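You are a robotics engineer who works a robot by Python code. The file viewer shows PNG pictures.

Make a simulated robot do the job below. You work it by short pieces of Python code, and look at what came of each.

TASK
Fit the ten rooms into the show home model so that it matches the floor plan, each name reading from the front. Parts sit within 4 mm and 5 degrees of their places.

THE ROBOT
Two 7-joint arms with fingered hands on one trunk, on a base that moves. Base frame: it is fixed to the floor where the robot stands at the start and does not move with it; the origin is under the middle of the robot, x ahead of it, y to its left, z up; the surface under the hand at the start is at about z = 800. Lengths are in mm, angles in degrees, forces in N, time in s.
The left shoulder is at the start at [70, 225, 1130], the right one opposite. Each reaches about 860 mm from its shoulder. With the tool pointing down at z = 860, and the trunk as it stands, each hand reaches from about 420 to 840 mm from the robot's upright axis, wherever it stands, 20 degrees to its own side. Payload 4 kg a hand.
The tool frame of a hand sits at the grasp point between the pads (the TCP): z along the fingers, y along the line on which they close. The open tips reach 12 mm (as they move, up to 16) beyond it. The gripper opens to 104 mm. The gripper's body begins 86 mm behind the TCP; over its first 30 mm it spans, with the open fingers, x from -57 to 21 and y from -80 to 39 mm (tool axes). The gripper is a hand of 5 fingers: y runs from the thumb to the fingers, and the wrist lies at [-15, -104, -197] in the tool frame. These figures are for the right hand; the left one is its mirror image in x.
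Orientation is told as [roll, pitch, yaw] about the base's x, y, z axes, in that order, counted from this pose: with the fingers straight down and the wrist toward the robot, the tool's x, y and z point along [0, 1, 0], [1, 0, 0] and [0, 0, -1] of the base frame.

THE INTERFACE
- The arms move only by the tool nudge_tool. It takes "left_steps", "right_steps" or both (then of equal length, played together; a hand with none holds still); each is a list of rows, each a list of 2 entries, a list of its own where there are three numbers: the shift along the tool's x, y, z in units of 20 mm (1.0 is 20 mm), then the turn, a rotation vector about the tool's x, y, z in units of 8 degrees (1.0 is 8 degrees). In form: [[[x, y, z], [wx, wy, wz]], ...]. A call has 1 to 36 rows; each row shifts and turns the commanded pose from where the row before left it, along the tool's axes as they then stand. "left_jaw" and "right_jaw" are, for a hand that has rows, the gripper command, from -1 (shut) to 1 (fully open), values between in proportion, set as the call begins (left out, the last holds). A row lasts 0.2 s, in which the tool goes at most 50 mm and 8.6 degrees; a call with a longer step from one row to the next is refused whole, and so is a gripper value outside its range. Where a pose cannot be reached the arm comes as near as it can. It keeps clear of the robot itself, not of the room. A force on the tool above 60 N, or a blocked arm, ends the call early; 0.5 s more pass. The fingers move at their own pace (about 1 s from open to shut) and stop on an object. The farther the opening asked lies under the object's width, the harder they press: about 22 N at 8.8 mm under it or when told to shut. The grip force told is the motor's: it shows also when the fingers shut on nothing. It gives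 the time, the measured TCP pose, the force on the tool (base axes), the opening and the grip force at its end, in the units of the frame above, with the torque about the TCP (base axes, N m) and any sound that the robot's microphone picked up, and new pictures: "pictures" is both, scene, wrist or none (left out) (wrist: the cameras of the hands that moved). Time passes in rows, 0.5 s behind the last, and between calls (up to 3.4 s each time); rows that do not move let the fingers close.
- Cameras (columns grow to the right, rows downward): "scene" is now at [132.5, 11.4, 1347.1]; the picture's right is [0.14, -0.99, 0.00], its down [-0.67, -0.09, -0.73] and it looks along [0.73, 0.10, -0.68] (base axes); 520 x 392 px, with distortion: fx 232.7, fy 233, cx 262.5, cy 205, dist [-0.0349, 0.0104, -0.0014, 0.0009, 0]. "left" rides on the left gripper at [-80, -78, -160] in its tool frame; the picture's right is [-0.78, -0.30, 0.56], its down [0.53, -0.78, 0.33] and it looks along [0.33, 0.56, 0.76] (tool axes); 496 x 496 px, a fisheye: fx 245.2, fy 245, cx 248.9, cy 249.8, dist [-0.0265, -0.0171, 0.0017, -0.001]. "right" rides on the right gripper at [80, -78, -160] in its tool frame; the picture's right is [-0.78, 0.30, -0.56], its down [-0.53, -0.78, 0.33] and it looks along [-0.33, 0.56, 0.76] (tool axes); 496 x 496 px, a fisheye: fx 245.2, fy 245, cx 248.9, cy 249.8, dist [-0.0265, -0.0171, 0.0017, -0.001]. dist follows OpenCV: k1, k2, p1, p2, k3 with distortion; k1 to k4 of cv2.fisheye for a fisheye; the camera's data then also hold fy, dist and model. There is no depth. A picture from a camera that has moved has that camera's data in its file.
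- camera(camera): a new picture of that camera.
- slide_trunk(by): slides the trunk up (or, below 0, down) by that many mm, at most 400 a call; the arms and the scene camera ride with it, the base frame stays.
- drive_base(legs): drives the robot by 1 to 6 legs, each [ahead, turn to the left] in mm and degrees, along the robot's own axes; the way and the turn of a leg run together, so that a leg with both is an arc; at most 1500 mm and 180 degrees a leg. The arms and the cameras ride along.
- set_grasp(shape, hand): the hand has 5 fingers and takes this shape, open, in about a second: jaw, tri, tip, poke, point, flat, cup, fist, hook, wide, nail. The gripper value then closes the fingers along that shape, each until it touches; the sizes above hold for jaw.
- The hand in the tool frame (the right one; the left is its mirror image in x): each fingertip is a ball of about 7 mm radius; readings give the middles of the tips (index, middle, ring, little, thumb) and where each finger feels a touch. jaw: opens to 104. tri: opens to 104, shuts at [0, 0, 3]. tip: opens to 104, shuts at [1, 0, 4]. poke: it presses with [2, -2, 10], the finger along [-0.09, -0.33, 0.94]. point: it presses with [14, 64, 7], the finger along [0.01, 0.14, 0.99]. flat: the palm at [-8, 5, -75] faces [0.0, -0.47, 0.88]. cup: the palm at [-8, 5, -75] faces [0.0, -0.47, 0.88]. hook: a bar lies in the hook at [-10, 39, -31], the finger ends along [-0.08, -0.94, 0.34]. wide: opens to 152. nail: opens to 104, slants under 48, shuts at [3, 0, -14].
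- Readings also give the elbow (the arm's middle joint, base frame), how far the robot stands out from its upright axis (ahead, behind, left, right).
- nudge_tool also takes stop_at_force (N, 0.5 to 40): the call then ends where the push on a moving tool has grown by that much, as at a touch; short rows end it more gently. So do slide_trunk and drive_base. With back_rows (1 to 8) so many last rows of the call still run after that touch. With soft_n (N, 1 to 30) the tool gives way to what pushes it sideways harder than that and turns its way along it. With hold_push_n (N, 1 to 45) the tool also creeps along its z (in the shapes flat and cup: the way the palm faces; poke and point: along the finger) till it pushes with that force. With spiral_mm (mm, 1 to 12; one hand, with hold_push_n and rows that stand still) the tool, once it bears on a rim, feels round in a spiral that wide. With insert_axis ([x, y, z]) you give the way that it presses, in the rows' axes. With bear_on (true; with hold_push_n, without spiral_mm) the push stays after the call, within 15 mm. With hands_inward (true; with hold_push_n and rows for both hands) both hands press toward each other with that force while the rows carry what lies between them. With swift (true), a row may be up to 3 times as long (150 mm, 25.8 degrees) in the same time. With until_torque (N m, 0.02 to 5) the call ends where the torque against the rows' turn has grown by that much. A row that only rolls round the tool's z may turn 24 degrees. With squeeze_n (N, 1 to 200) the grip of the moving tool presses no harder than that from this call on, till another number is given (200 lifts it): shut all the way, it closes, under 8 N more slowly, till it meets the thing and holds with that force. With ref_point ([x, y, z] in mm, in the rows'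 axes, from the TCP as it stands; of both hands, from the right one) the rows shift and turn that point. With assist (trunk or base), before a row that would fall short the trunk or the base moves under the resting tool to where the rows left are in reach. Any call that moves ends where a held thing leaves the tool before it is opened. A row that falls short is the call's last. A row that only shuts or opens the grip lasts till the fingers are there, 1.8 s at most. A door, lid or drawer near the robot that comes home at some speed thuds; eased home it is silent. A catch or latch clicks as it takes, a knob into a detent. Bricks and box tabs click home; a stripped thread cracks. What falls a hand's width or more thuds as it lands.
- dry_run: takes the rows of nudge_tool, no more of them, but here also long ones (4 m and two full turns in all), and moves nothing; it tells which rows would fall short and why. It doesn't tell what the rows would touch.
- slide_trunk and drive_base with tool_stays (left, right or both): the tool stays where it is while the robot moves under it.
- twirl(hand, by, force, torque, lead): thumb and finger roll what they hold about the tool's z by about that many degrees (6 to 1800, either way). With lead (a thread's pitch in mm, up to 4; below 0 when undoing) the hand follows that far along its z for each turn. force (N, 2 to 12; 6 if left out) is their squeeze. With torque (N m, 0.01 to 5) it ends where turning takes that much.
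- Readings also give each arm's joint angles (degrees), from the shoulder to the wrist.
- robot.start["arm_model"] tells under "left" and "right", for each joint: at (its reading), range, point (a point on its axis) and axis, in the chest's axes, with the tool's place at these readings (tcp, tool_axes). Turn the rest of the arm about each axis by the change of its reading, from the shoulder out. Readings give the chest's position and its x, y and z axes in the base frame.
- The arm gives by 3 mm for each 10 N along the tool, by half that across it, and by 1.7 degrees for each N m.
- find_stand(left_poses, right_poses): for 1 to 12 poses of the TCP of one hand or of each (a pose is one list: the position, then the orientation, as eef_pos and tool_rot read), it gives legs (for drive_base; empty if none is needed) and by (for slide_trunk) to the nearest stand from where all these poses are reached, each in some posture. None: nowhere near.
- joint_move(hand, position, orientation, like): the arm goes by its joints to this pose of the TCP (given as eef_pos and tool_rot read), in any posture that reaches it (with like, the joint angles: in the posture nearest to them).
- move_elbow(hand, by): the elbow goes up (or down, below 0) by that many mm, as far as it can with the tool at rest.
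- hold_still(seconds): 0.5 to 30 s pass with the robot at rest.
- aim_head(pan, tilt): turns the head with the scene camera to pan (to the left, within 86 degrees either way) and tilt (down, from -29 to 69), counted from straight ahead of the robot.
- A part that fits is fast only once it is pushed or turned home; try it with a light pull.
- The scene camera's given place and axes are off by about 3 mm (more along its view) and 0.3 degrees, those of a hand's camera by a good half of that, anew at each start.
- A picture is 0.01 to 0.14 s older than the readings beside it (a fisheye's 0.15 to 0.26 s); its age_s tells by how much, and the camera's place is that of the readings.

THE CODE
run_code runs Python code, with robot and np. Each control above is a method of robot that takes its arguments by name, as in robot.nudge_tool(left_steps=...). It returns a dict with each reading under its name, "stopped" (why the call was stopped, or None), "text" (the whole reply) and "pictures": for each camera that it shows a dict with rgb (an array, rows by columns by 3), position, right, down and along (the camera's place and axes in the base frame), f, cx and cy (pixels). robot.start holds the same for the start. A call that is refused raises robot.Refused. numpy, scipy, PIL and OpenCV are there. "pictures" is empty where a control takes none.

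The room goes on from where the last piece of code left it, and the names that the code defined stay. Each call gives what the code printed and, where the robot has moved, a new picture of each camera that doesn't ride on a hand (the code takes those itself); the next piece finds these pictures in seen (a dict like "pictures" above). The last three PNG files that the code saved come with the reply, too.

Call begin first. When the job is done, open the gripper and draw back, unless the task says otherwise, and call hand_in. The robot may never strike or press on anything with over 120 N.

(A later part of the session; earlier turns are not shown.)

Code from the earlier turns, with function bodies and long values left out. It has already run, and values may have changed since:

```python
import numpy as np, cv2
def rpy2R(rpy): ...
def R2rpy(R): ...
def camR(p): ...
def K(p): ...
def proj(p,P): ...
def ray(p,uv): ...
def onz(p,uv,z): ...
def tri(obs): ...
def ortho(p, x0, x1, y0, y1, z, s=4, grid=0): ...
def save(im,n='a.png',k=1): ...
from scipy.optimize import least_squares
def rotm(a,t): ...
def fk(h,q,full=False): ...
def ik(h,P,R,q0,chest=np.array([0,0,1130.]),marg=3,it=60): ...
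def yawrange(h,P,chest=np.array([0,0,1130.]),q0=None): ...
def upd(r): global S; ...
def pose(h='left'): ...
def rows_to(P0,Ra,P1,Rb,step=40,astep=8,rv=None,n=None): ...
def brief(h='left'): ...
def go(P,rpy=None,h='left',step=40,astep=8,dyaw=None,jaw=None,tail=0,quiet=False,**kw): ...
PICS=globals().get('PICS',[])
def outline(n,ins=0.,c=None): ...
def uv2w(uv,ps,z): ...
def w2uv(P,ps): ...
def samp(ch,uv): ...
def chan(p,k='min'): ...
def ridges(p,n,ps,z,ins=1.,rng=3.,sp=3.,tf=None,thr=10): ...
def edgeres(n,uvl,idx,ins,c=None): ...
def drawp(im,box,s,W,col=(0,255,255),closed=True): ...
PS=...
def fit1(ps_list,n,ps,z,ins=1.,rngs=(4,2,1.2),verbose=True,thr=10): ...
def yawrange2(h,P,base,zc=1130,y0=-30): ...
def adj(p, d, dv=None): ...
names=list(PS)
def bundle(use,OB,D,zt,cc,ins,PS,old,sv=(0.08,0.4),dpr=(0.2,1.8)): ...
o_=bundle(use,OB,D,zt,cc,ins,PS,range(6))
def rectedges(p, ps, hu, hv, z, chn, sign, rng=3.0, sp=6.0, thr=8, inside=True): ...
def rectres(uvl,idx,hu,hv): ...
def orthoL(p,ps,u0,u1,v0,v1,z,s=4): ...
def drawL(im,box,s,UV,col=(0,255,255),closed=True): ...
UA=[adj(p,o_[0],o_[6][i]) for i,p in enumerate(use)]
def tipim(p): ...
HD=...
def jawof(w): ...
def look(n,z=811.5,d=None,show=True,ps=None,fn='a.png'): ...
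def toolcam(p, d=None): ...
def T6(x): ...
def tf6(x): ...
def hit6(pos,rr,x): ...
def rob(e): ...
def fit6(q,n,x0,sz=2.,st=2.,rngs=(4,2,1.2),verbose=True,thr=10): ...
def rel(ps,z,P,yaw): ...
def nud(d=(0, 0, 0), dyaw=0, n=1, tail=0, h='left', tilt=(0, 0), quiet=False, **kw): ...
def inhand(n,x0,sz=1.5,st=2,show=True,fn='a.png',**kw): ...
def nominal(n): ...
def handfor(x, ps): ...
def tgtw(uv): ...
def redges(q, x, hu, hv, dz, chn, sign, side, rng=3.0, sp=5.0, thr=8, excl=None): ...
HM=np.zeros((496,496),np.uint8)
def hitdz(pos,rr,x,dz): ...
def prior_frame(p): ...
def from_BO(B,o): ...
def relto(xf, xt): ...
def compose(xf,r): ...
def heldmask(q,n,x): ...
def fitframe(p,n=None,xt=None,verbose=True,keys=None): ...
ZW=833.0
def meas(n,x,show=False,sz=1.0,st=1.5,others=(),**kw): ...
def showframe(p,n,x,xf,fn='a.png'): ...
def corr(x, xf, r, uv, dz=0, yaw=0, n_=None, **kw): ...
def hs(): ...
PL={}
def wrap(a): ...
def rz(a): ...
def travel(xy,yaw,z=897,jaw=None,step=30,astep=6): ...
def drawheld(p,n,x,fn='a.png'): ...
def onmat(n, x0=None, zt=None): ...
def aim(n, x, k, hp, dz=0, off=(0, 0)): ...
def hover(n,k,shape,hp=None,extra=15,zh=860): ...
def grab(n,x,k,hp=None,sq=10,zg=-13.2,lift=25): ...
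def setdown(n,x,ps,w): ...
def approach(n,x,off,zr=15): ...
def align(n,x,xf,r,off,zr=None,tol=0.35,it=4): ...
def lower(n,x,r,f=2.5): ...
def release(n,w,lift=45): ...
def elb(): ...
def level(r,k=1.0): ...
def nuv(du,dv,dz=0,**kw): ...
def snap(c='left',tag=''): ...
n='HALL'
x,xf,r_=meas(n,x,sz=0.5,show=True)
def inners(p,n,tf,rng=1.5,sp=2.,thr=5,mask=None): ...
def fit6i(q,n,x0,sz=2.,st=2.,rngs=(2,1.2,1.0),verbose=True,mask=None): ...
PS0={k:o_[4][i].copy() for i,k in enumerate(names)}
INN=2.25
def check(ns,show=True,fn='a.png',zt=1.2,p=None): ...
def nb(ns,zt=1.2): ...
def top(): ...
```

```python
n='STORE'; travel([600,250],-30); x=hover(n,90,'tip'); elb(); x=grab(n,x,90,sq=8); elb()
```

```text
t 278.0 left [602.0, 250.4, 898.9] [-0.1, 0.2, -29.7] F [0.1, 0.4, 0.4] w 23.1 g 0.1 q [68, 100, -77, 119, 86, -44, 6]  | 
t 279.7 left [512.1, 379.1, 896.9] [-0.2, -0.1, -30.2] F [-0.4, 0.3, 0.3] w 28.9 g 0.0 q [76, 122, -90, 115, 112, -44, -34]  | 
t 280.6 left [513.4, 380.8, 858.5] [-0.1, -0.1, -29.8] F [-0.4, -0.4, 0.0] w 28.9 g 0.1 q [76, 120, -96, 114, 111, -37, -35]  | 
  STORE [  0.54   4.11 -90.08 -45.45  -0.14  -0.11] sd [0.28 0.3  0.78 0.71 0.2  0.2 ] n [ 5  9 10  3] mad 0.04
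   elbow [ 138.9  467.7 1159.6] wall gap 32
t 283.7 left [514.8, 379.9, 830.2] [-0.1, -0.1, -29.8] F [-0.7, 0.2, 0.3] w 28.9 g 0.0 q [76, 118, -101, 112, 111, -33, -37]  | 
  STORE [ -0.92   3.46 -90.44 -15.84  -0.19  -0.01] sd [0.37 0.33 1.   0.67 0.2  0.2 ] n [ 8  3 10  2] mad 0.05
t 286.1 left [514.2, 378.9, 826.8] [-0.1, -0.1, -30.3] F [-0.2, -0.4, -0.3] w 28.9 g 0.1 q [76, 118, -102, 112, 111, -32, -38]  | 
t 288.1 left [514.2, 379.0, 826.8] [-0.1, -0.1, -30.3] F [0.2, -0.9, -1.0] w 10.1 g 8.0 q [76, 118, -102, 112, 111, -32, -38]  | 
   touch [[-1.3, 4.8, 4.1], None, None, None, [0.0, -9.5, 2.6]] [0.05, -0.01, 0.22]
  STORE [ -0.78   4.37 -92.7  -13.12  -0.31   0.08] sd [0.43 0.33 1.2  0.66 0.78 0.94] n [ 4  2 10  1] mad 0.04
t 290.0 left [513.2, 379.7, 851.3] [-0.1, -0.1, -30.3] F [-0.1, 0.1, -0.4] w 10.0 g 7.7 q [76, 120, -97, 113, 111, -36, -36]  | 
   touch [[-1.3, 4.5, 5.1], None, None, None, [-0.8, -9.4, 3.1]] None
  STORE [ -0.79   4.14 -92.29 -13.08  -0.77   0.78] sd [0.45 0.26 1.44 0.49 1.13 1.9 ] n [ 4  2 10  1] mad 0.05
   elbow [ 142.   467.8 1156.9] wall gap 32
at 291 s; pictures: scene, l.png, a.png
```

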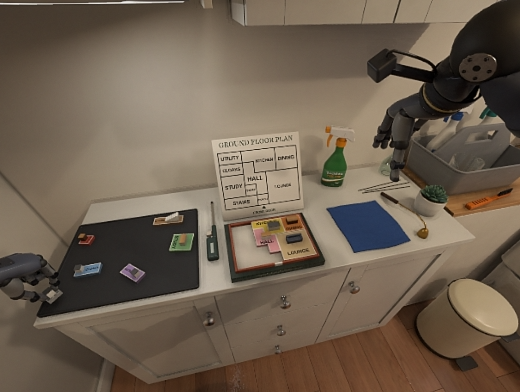

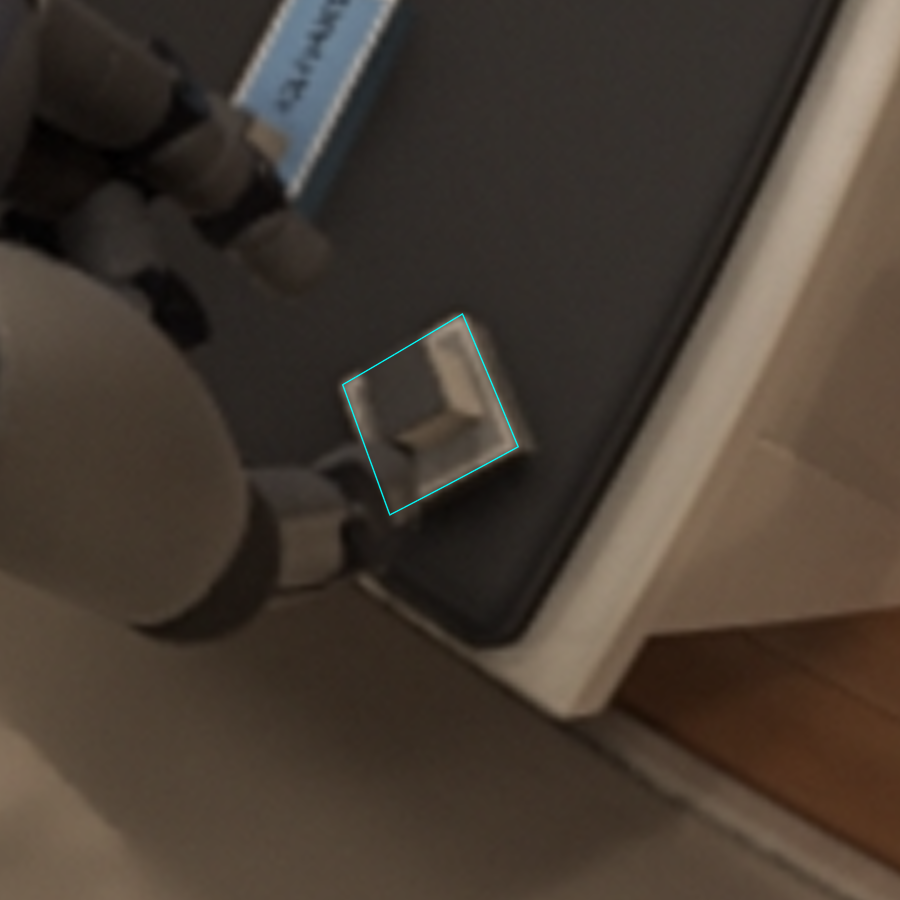

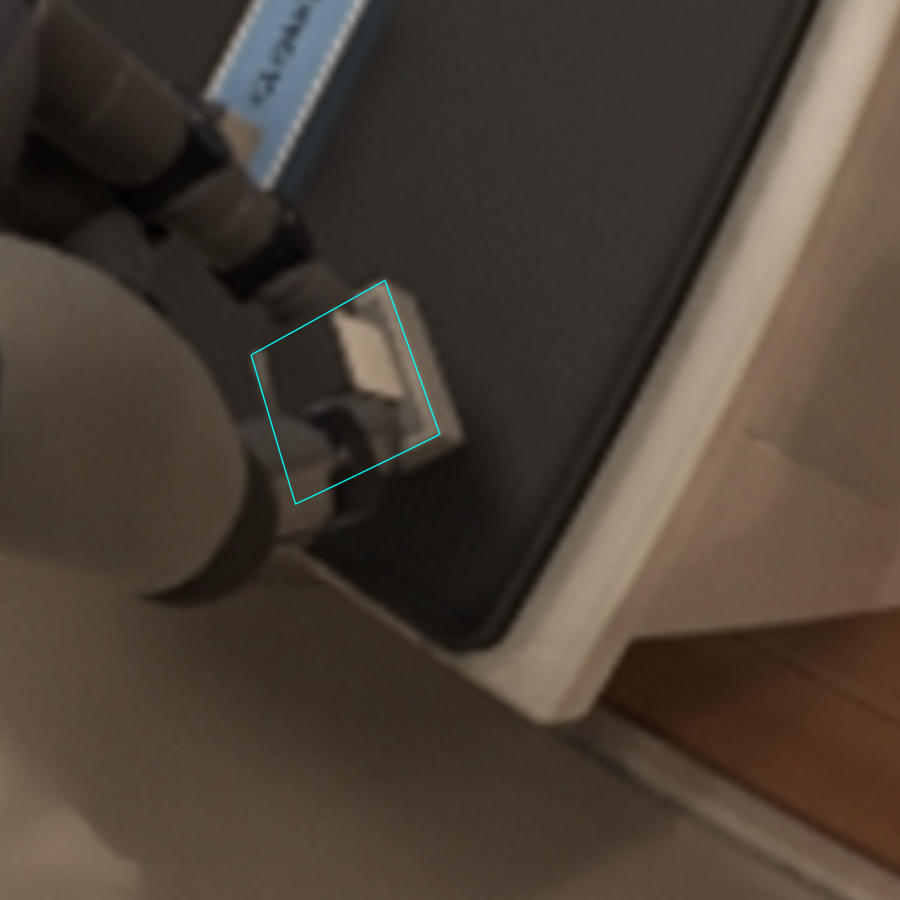

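```python
setdown(n,x,[668,240,-78],26); elb()
x=hover(n,0,'tip'); x=grab(n,x,0,sq=8)
setdown(n,x,[668,240,12],26); elb()
```

```text
t 293.4 left [669.0, 234.9, 878.5] [0.1, 0.2, 14.5] F [-0.1, 0.1, 0.2] w 7.7 g 8.0 q [68, 82, -76, 116, 49, -69, 71]  | 
t 294.8 left [669.7, 234.7, 831.9] [-0.1, -0.3, 13.9] F [-0.1, -0.3, 0.1] w 7.6 g 7.9 q [63, 80, -79, 113, 43, -63, 75]  | 
t 297.1 left [669.6, 235.2, 826.8] [-0.1, -0.4, 13.9] F [-0.1, 0.1, 0.7] w 7.7 g 7.8 q [62, 80, -79, 113, 42, -63, 76] STOP:stopped in row 9 (left hand): the force on the tool changed by as much as was asked; the commanded pose now lies on the row's line, as far along as the tool got | 
   touch [[-0.5, 6.5, 4.0], None, None, None, [-0.2, -8.3, 3.3]] None
t 299.1 left [669.7, 235.2, 826.3] [-0.1, -0.3, 13.9] F [0.7, 0.9, 0.2] w 26.6 g 0.1 q [62, 80, -79, 113, 42, -63, 76]  | 
t 300.2 left [669.7, 235.9, 861.1] [-0.1, -0.3, 13.9] F [0.1, -0.3, 0.3] w 26.6 g 0.1 q [65, 82, -76, 115, 46, -66, 73]  | 
  STORE [ -0.11   4.88 -91.18 -47.31  -0.06  -0.21] sd [0.28 0.3  0.83 0.75 0.2  0.2 ] n [ 2  9 10  3] mad 0.03
[668.73 242.22 -77.34]
   elbow [ 345.8  443.  1109.2] wall gap 75
t 305.3 left [670.7, 237.3, 897.8] [0.1, 0.0, -77.0] F [-0.4, -0.5, 0.7] w 30.6 g 0.0 q [65, 78, -67, 84, 118, -69, -64]  | 
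t 306.3 left [668.9, 237.9, 858.4] [-0.4, 0.2, -77.5] F [0.0, -0.3, 0.0] w 30.6 g 0.0 q [62, 77, -68, 83, 118, -66, -67]  | 
  STORE [ -1.32   0.21   0.06 -44.36   0.18   0.49] sd [0.29 0.28 0.81 0.76 0.2  0.2 ] n [10 10  3] mad 0.03
t 309.4 left [669.9, 235.4, 832.6] [-0.4, 0.2, -77.5] F [-0.4, 0.0, -0.3] w 30.6 g 0.0 q [59, 76, -69, 82, 119, -63, -69]  | 
  STORE [ -5.54  -0.5    0.05 -16.21   0.28   0.44] sd [0.37 0.31 1.17 0.73 0.2  0.2 ] n [ 4 10  3  1] mad 0.02
t 311.8 left [670.1, 235.1, 828.6] [-0.4, 0.2, -77.5] F [-0.5, 0.2, -0.6] w 30.6 g 0.1 q [59, 76, -69, 82, 119, -63, -69]  | 
t 314.1 left [670.1, 235.1, 828.8] [-0.4, 0.2, -77.5] F [0.1, -0.3, -0.5] w 9.4 g 7.7 q [59, 76, -69, 82, 119, -63, -69]  | 
   touch [[-1.5, 7.3, 3.6], None, None, None, [0.3, -5.3, 3.1]] [-0.11, -0.07, 0.22]
  STORE [ -4.43  -0.22  -3.42 -13.3    0.06   0.49] sd [0.33 0.32 1.17 0.69 0.97 0.99] n [ 6 10  2] mad 0.04
t 315.9 left [668.3, 235.2, 853.6] [-0.4, 0.3, -77.5] F [0.5, -0.5, 0.8] w 9.6 g 8.3 q [61, 77, -68, 83, 118, -65, -67]  | 
   touch [[-0.8, 7.4, 3.9], None, None, None, [0.7, -5.8, 3.3]] None
  STORE [ -4.59  -0.19  -2.73 -13.35  -1.33   0.83] sd [0.35 0.32 1.37 0.5  1.65 2.4 ] n [ 5 10  2] mad 0.03
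t 320.9 left [671.9, 241.9, 879.7] [-0.1, -0.3, 15.1] F [-0.4, 0.2, -0.7] w 8.8 g 7.8 q [62, 82, -69, 115, 49, -69, 70]  | 
t 322.2 left [672.5, 242.0, 831.7] [0.0, 0.3, 14.4] F [0.4, 0.0, 0.5] w 8.8 g 7.6 q [57, 80, -72, 112, 43, -64, 73]  | 
t 323.9 left [672.3, 241.9, 828.4] [0.0, 0.2, 14.4] F [0.8, -0.5, 0.2] w 8.9 g 7.8 q [56, 80, -72, 112, 43, -64, 74] STOP:stopped in row 6 (left hand): the force on the tool changed by as much as was asked; the commanded pose now lies on the row's line, as far along as the tool got | 
   touch [[-0.7, 7.0, 4.5], None, None, None, [-1.2, -5.8, 2.6]] None
t 325.8 left [672.5, 242.0, 827.9] [0.0, 0.3, 14.5] F [-0.4, 0.0, -0.5] w 24.1 g 0.2 q [56, 80, -72, 112, 43, -64, 74]  | 
t 327.0 left [673.5, 241.8, 863.6] [0.1, 0.3, 14.5] F [-0.4, 0.5, -0.2] w 24.1 g 0.0 q [59, 82, -69, 114, 47, -67, 71]  | 
  STORE [ -3.92  -0.26  -0.27 -48.7    0.32  -0.16] sd [0.27 0.28 0.79 0.75 0.2  0.2 ] n [10 10  3  2] mad 0.03
[668.95 241.22  14.09]
   elbow [ 346.5  440.5 1103.6] wall gap 78
at 328 s; pictures: scene, l.png, a.png
```

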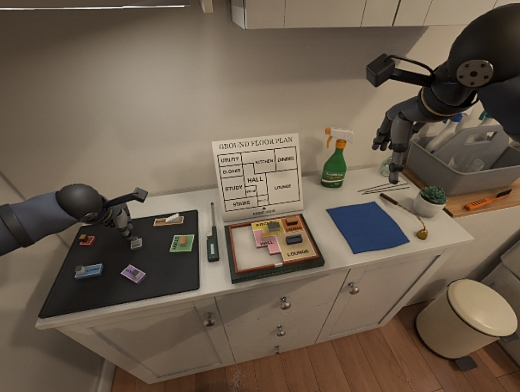

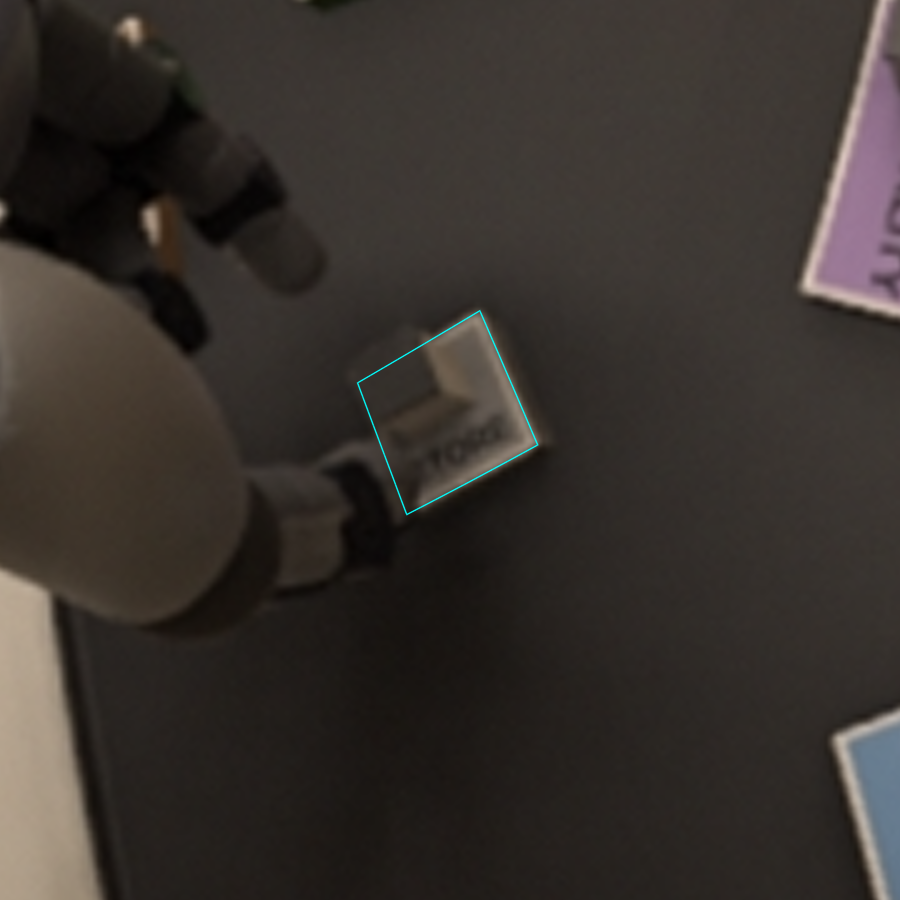

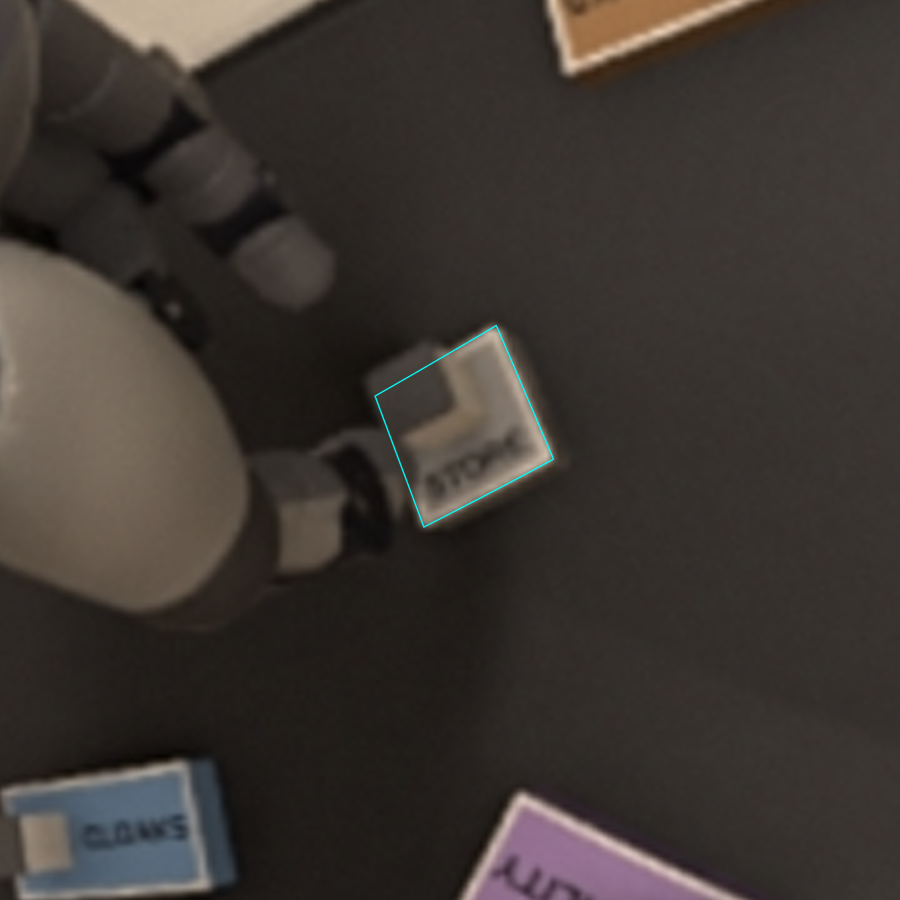

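```python
x=hover(n,-90,'tip'); x=grab(n,x,-90,sq=8)
save(drawheld(PICS[-1],n,x,None),'l.png')
off=np.array([-1.0,-1.0]); 
xy,yaw=handfor(x,tgtw(nominal(n)+off)); travel(xy,yaw,z=900)
go([*xy,ZW+19-x[3]],[0,0,yaw],step=10,tail=1)
x,xf,r_=meas(n,x,sz=0.3,show=True); nb(['HALL','LOUNGE'])
```

```text
t 332.2 left [673.5, 241.8, 894.7] [-0.3, -0.1, -76.3] F [0.2, -0.5, 0.0] w 27.5 g 0.0 q [65, 78, -66, 83, 117, -70, -63]  | 
t 333.2 left [674.5, 241.6, 860.1] [0.3, 0.2, -75.7] F [0.1, 0.1, 0.6] w 27.5 g 0.0 q [61, 77, -67, 83, 117, -65, -65]  | 
  STORE [  0.33  -6.35  90.25 -45.93  -0.33  -0.38] sd [0.29 0.26 0.81 0.71 0.2  0.2 ] n [10  7  1 10] mad 0.06
t 336.2 left [672.8, 241.6, 831.4] [0.3, 0.2, -75.2] F [1.4, -0.9, 0.2] w 27.5 g 0.0 q [58, 76, -68, 82, 118, -62, -67]  | 
  STORE [  0.05  -4.84  89.42 -16.59  -0.37  -0.38] sd [0.35 0.29 0.99 0.71 0.2  0.2 ] n [10  7  0  7] mad 0.04
t 338.6 left [672.1, 242.0, 828.0] [0.4, 0.3, -75.7] F [0.0, 0.0, -0.9] w 27.5 g 0.0 q [57, 76, -68, 82, 118, -62, -68]  | 
t 340.6 left [672.1, 242.1, 827.9] [0.4, 0.3, -75.7] F [-1.0, -0.2, -0.1] w 8.8 g 8.1 q [57, 76, -68, 82, 118, -62, -68]  | 
   touch [[-0.8, 6.3, 4.6], None, None, None, [-0.2, -7.0, 3.4]] [0.02, -0.09, 0.09]
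  STORE [  0.38  -4.65  87.39 -13.43  -0.33   0.27] sd [0.35 0.29 1.14 0.67 0.99 0.85] n [10  5  0  6] mad 0.05
t 342.5 left [672.5, 241.0, 852.0] [0.4, 0.3, -75.7] F [0.2, 0.6, 0.5] w 8.8 g 8.7 q [59, 77, -66, 83, 117, -64, -66]  | 
   touch [[-0.9, 6.7, 3.4], None, None, None, [-0.9, -6.8, 2.7]] None
  STORE [  0.4   -4.67  87.84 -13.45  -0.27   1.28] sd [0.29 0.3  1.13 0.5  2.24 1.09] n [10  5  0  6] mad 0.02
t 347.3 left [586.6, -119.2, 899.9] [-0.1, -0.2, -82.7] F [0.2, -0.1, -0.4] w 7.5 g 8.3 q [72, 42, -73, 106, 83, -61, -8]  | 
t 348.6 left [587.2, -118.9, 864.9] [-0.2, 0.5, -82.6] F [-0.7, 0.0, -0.6] w 7.5 g 8.5 q [69, 42, -74, 104, 81, -59, -9]  | 
  STORE [  0.74  -5.15  91.26 -13.43  -0.44   0.65] sd [0.25 0.21 1.18 0.3  1.45 1.07] n [10  3  0  6] mad 0.04
  in frame [-32.26 -32.23   3.39  18.77  -0.63   1.17]  off nominal [-2.26 -2.23]
    HALL off [1.12 0.21] yaw,z,tilt [0.17 1.2  0.   0.  ]
    LOUNGE off [-1.56 -1.29] yaw,z,tilt [ 0.14  1.2  -0.    0.02]
at 349 s; pictures: scene, l.png, a.png
```

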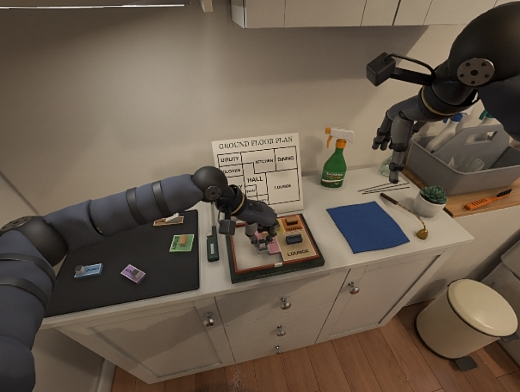

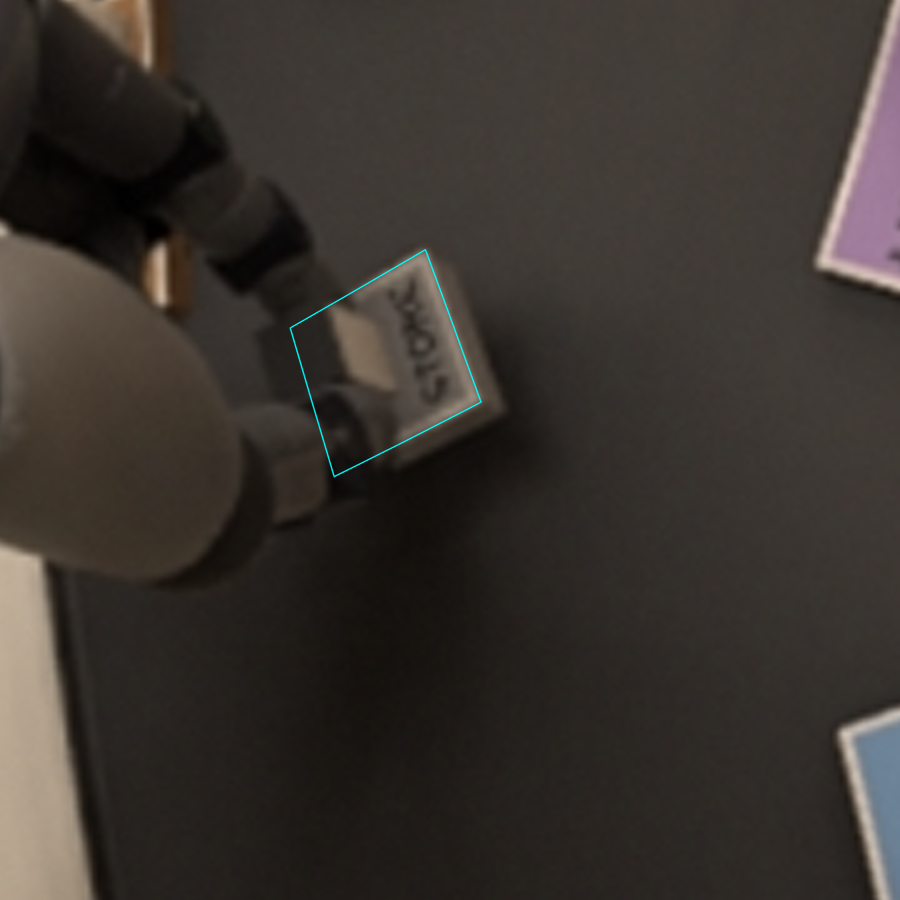

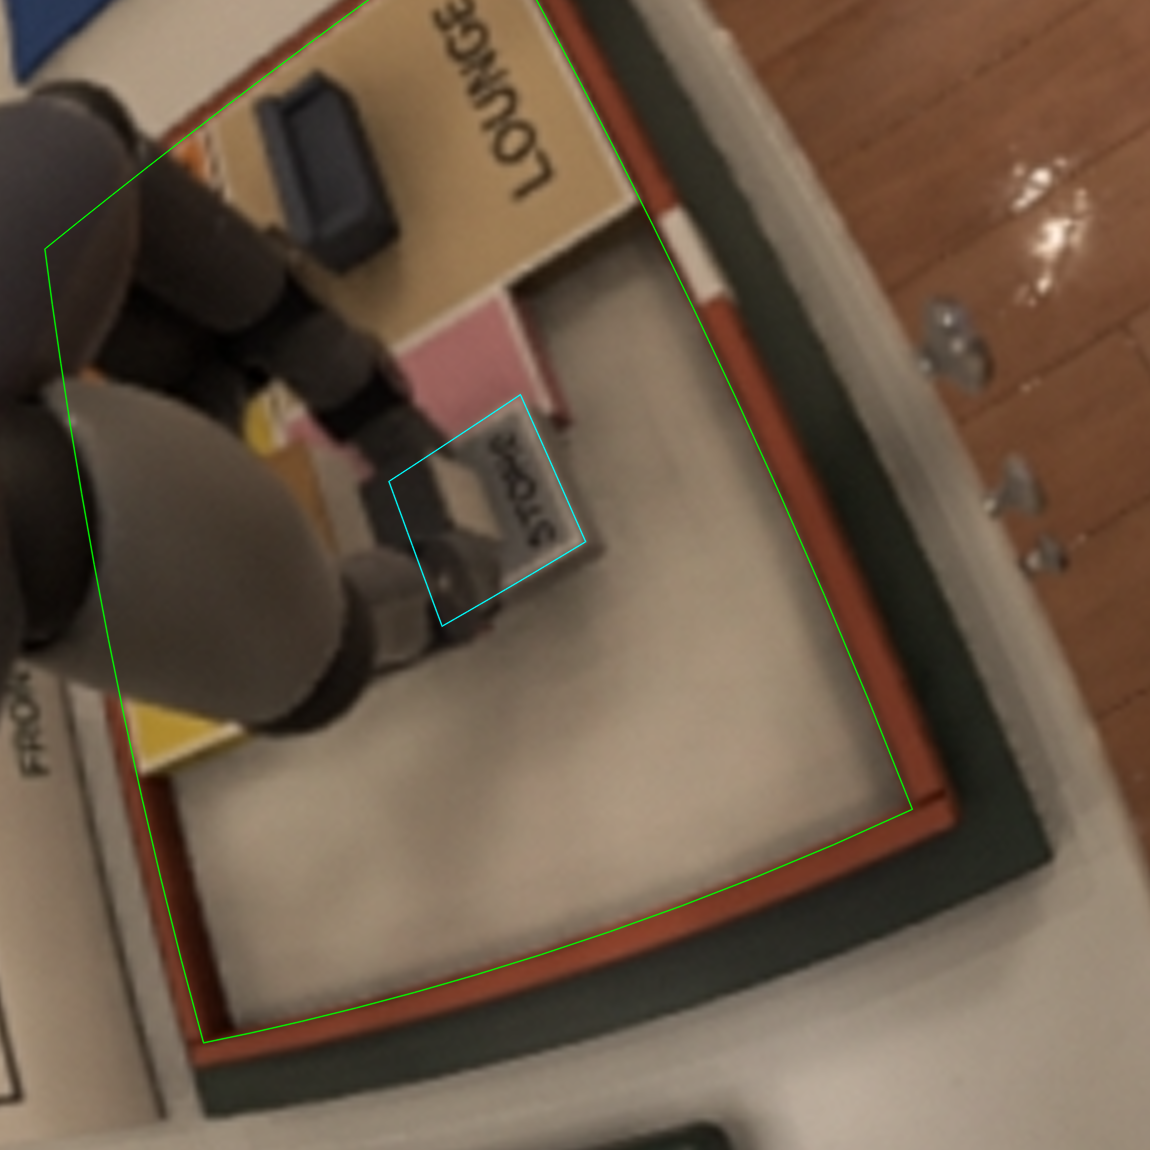

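```python
off=np.array([-0.8,-1.3])
x,xf,r_=align(n,x,xf,r_,off,13,tol=0.6,it=2)
x,xf,r_=lower(n,x,r_); nb(['HALL','LOUNGE'])
```

```text
STORE [  0.75  -5.14  91.   -13.4   -0.46   0.2 ] sd [0.29 0.25 1.14 0.49 1.44 0.96] n [10  5  0  6] mad 0.04
  in frame [-30.74 -31.24  -0.27  13.99  -0.64   0.71]  off nominal [-0.74 -1.24]
t 354.0 left [589.3, -120.9, 847.7] [0.1, 0.3, -86.0] F [0.5, -0.1, 0.6] w 7.6 g 7.8 q [67, 41, -75, 102, 82, -58, -15] STOP:stopped in row 16 (left hand): the force on the tool changed by as much as was asked; the commanded pose now lies on the row's line, as far along as the tool got | 
   touch [[-1.1, 6.8, 4.4], None, None, None, [-0.8, -7.0, 2.7]] None
  STORE [  0.67  -5.01  90.99 -13.42  -0.34   0.39] sd [0.28 0.25 1.13 0.49 1.44 0.94] n [10  5  0  6] mad 0.05
  in frame [-30.61 -31.22  -0.32   1.23  -0.56   0.9 ]  off nominal [-0.61 -1.22]
    HALL off [1.26 1.  ] yaw,z,tilt [ 0.12  1.2  -0.   -0.  ]
    LOUNGE off [-1.52 -1.51] yaw,z,tilt [ 0.05  1.22 -0.    0.  ]
at 354 s; pictures: scene, a.png
```

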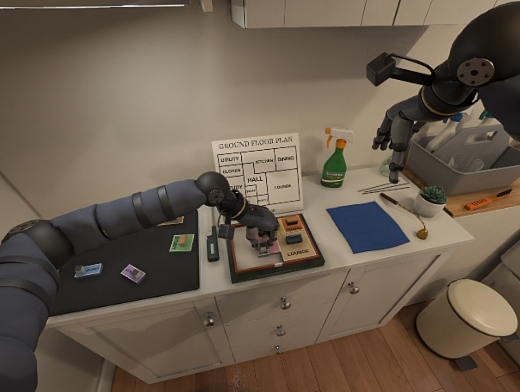

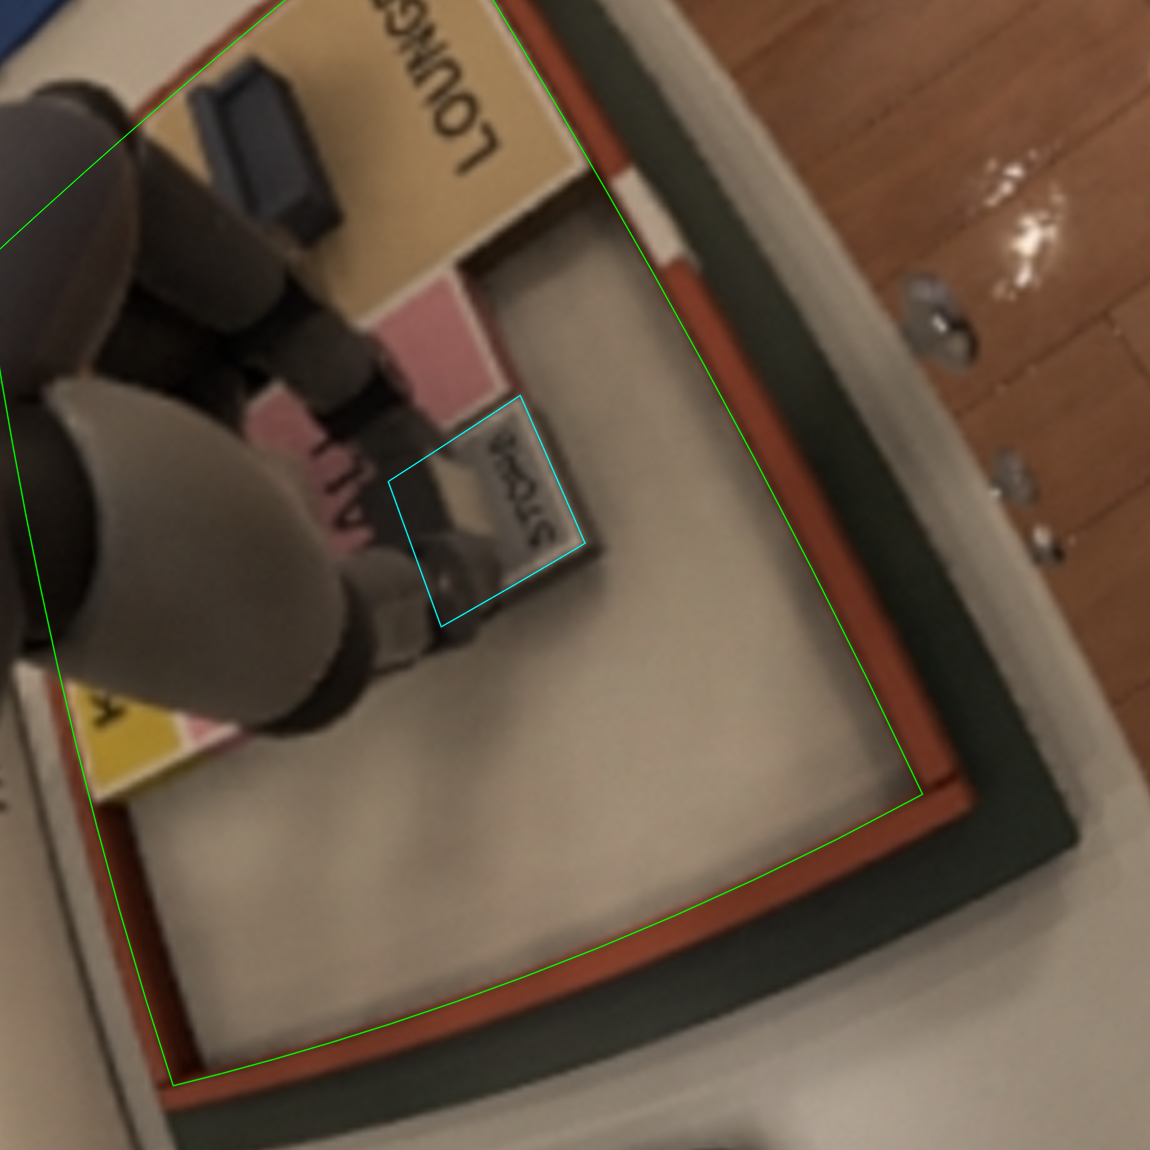

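```python
nuv(1.9,2.0,0.2,quiet=True); hs()
x,xf,r_=meas(n,x,sz=0.3,show=False); showframe(PICS[-1],None,x,xf,'l.png')
release(n,22); PL[n]=np.array([*(nominal(n)+[1.8,1.5]),0,1.3,0,0])
top(); PL.update(check(list(PL),show=2))
```

```text
meanF [-0.03, 0.05, 0.49] [0.7, 0.2, 0.9] [0.0, 0.0, 0.03]
  STORE [  0.66  -5.02  91.32 -13.42  -0.41   0.45] sd [0.29 0.22 1.2  0.3  1.47 1.48] n [10  0  0  6] mad 0.04
  in frame [-29.13 -29.3    0.12   1.38  -0.67   1.04]  off nominal [0.87 0.7 ]
t 358.4 left [590.6, -122.4, 847.7] [0.0, 0.3, -86.0] F [0.0, -0.6, -0.3] w 22.7 g 0.1 q [67, 40, -75, 101, 82, -58, -15]  | 
t 360.0 left [591.9, -123.2, 892.8] [0.1, 0.3, -86.0] F [-0.3, -1.0, 0.6] w 22.7 g 0.2 q [71, 40, -72, 103, 85, -62, -13]  | 
t 362.8 left [680.1, -50.3, 895.5] [0.0, 0.3, 4.8] F [-0.5, 0.8, -0.3] w 22.7 g 0.1 q [71, 37, -72, 106, 40, -94, 80]  | 
    LOUNGE off [ 0.02 -0.59] yaw,z,tilt [ 0.    1.42  0.03 -0.09]
    DINING off [0.07 0.28] yaw,z,tilt [-0.01  1.43  0.05 -0.09]
    KITCHEN off [1.19 0.24] yaw,z,tilt [ 0.02  1.47  0.07 -0.05]
    HALL off [1.29 0.97] yaw,z,tilt [0.14 1.44 0.02 0.01]
    STORE off [1.13 2.04] yaw,z,tilt [ 0.01  1.25 -0.    0.01]
at 363 s; pictures: scene, l.png, a.png
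```

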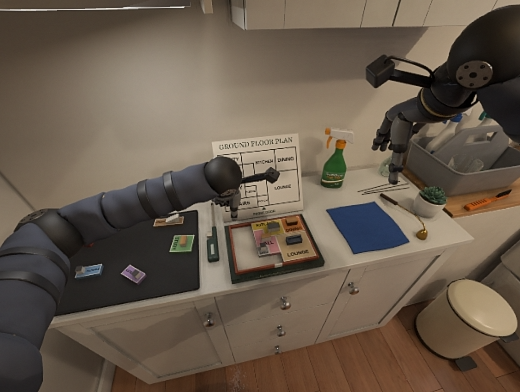

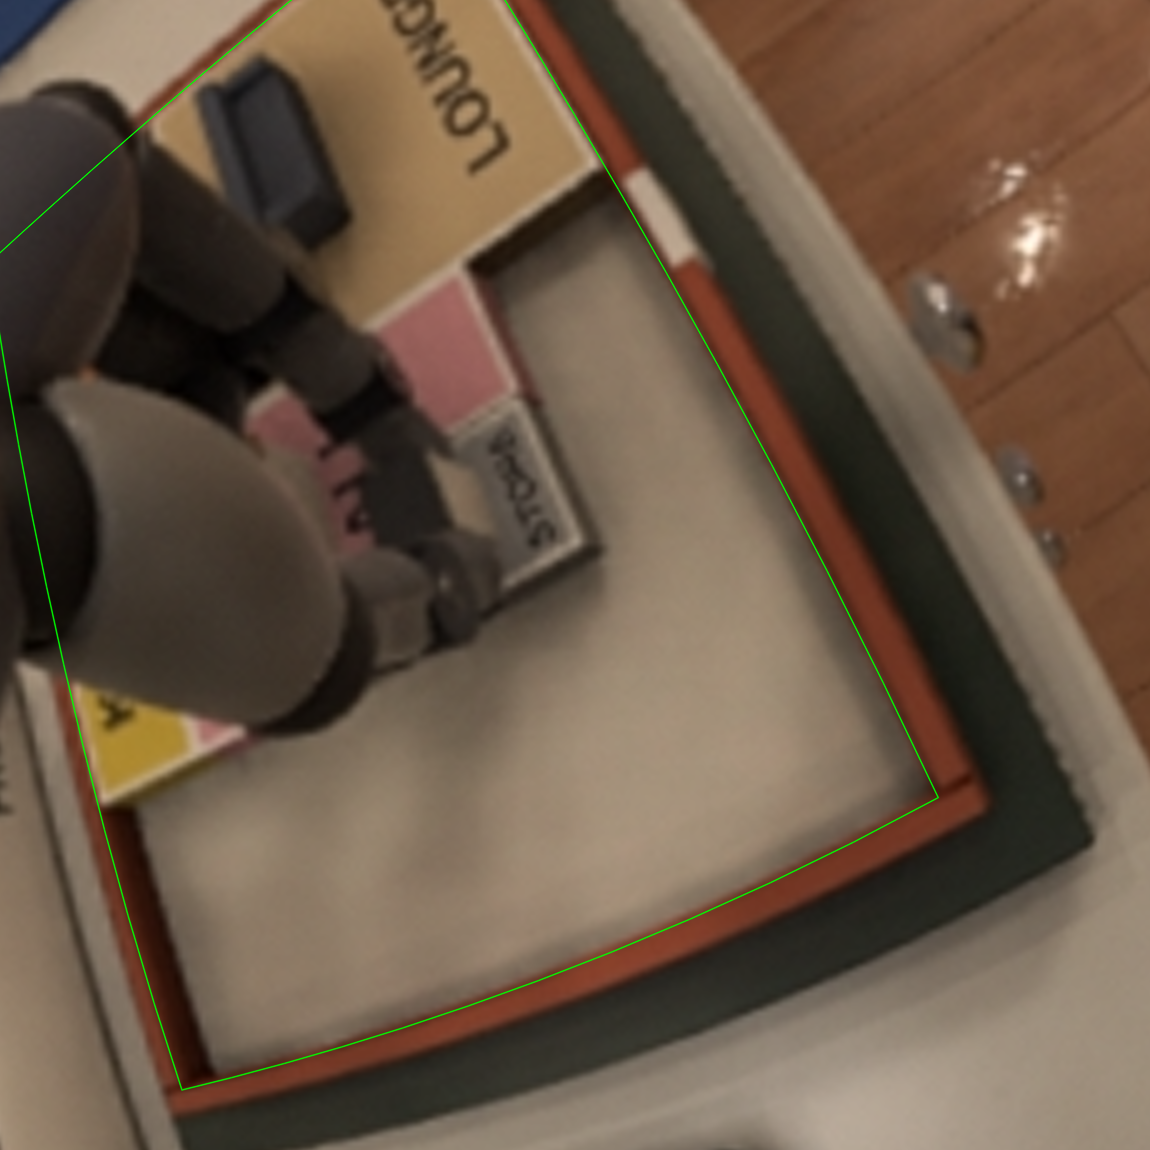

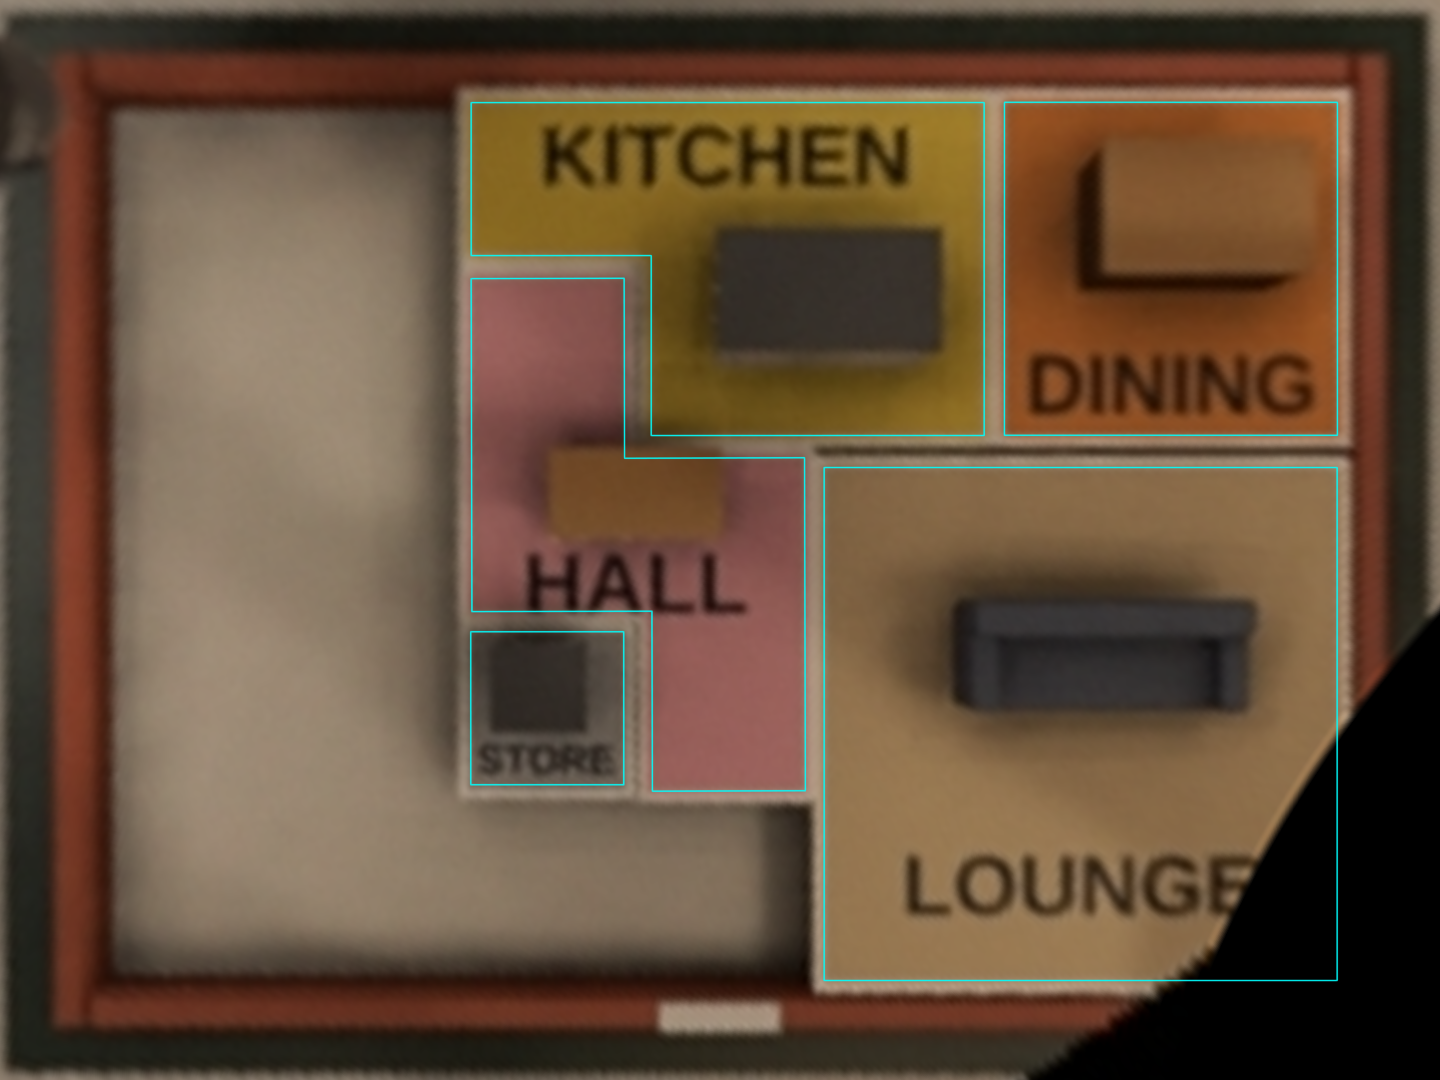

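```python
n='UTILITY'; H=uv2w(HD[n][:2],PS[n],897); print(H)
travel([600,200],5)
P0,Ra=pose(); R1=rpy2R([0,0,56])
rows=rows_to(P0,Ra,H,R1,30,6)+rows_to(H,R1,H-[0,0,70],R1,20,6)
d=robot.dry_run(left_steps=rows); print(d['text'])
```

```text
[558.36 208.96 897.  ]
t 365.6 left [597.1, 200.0, 897.2] [-0.2, -0.1, 5.0] F [-0.3, -0.3, 0.7] w 22.7 g 0.0 q [58, 89, -66, 132, 50, -69, 71]  | 
every row is in reach
left fingertips at the last pose, as now bent (base frame): [[571.0, 224.0, 822.0], [551.0, 211.0, 873.0], [536.0, 217.0, 881.0], [527.0, 223.0, 888.0], [550.0, 193.0, 822.0]]
at 366 s; pictures: scene
```

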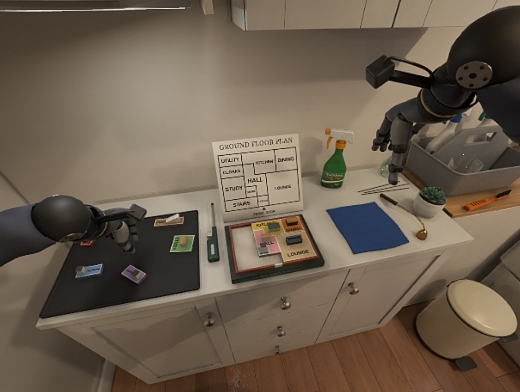

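```python
x=hover(n,-90,'tip'); elb(); x=grab(n,x,-90,sq=9); elb()
```

```text
t 367.9 left [561.1, 209.8, 897.9] [0.2, 0.1, 56.1] F [1.0, 1.3, -1.4] w 30.2 g 0.0 q [61, 74, -67, 133, 51, -114, 121]  | 
t 368.9 left [558.7, 207.3, 858.8] [0.1, 0.1, 55.8] F [-0.9, -0.1, 0.0] w 30.2 g 0.1 q [56, 74, -70, 132, 45, -110, 124]  | 
  UTILITY [ 16.65   0.38  90.34 -44.72  -0.01   0.05] sd [0.26 0.21 0.29 0.53 0.19 0.19] n [25  8 11 10] mad 0.03
   elbow [ 375.7  415.2 1075.5] wall gap 106
t 372.0 left [558.7, 209.3, 829.5] [-0.2, -0.1, 56.1] F [-0.4, -0.2, -0.3] w 30.2 g 0.2 q [53, 73, -72, 131, 41, -107, 126]  | 
  UTILITY [ 15.41   0.52  89.96 -15.49   0.26   0.06] sd [0.33 0.24 0.29 0.53 0.19 0.19] n [25  5 11  5] mad 0.03
t 374.4 left [557.5, 208.4, 826.9] [-0.2, -0.1, 56.1] F [0.0, -0.5, -1.0] w 30.2 g 0.0 q [53, 72, -72, 131, 41, -106, 126]  | 
t 376.7 left [557.5, 208.3, 826.9] [-0.2, -0.1, 56.1] F [0.8, -0.1, 0.2] w 7.5 g 9.4 q [53, 72, -72, 131, 41, -106, 126]  | 
   touch [[0.1, 6.7, 5.1], None, None, None, [1.0, -6.9, 4.1]] [-0.05, -0.12, 0.01]
  UTILITY [ 17.37   0.26  88.03 -13.24   0.47   0.34] sd [0.39 0.28 0.37 0.65 0.87 0.53] n [25  9  1  3] mad 0.03
t 378.8 left [558.2, 208.4, 852.1] [-0.2, -0.1, 56.1] F [-0.5, -0.5, -0.3] w 7.5 g 9.0 q [55, 73, -69, 132, 44, -109, 125]  | 
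   touch [[0.2, 7.4, 3.7], None, None, None, [0.1, -7.4, 3.5]] None
  UTILITY [ 17.39   0.25  88.01 -13.24   0.66   0.36] sd [0.32 0.25 0.37 0.49 1.32 0.56] n [25  9  1  3] mad 0.02
   elbow [ 376.8  422.9 1075.8] wall gap 98
at 379 s; pictures: scene, l.png, a.png
```

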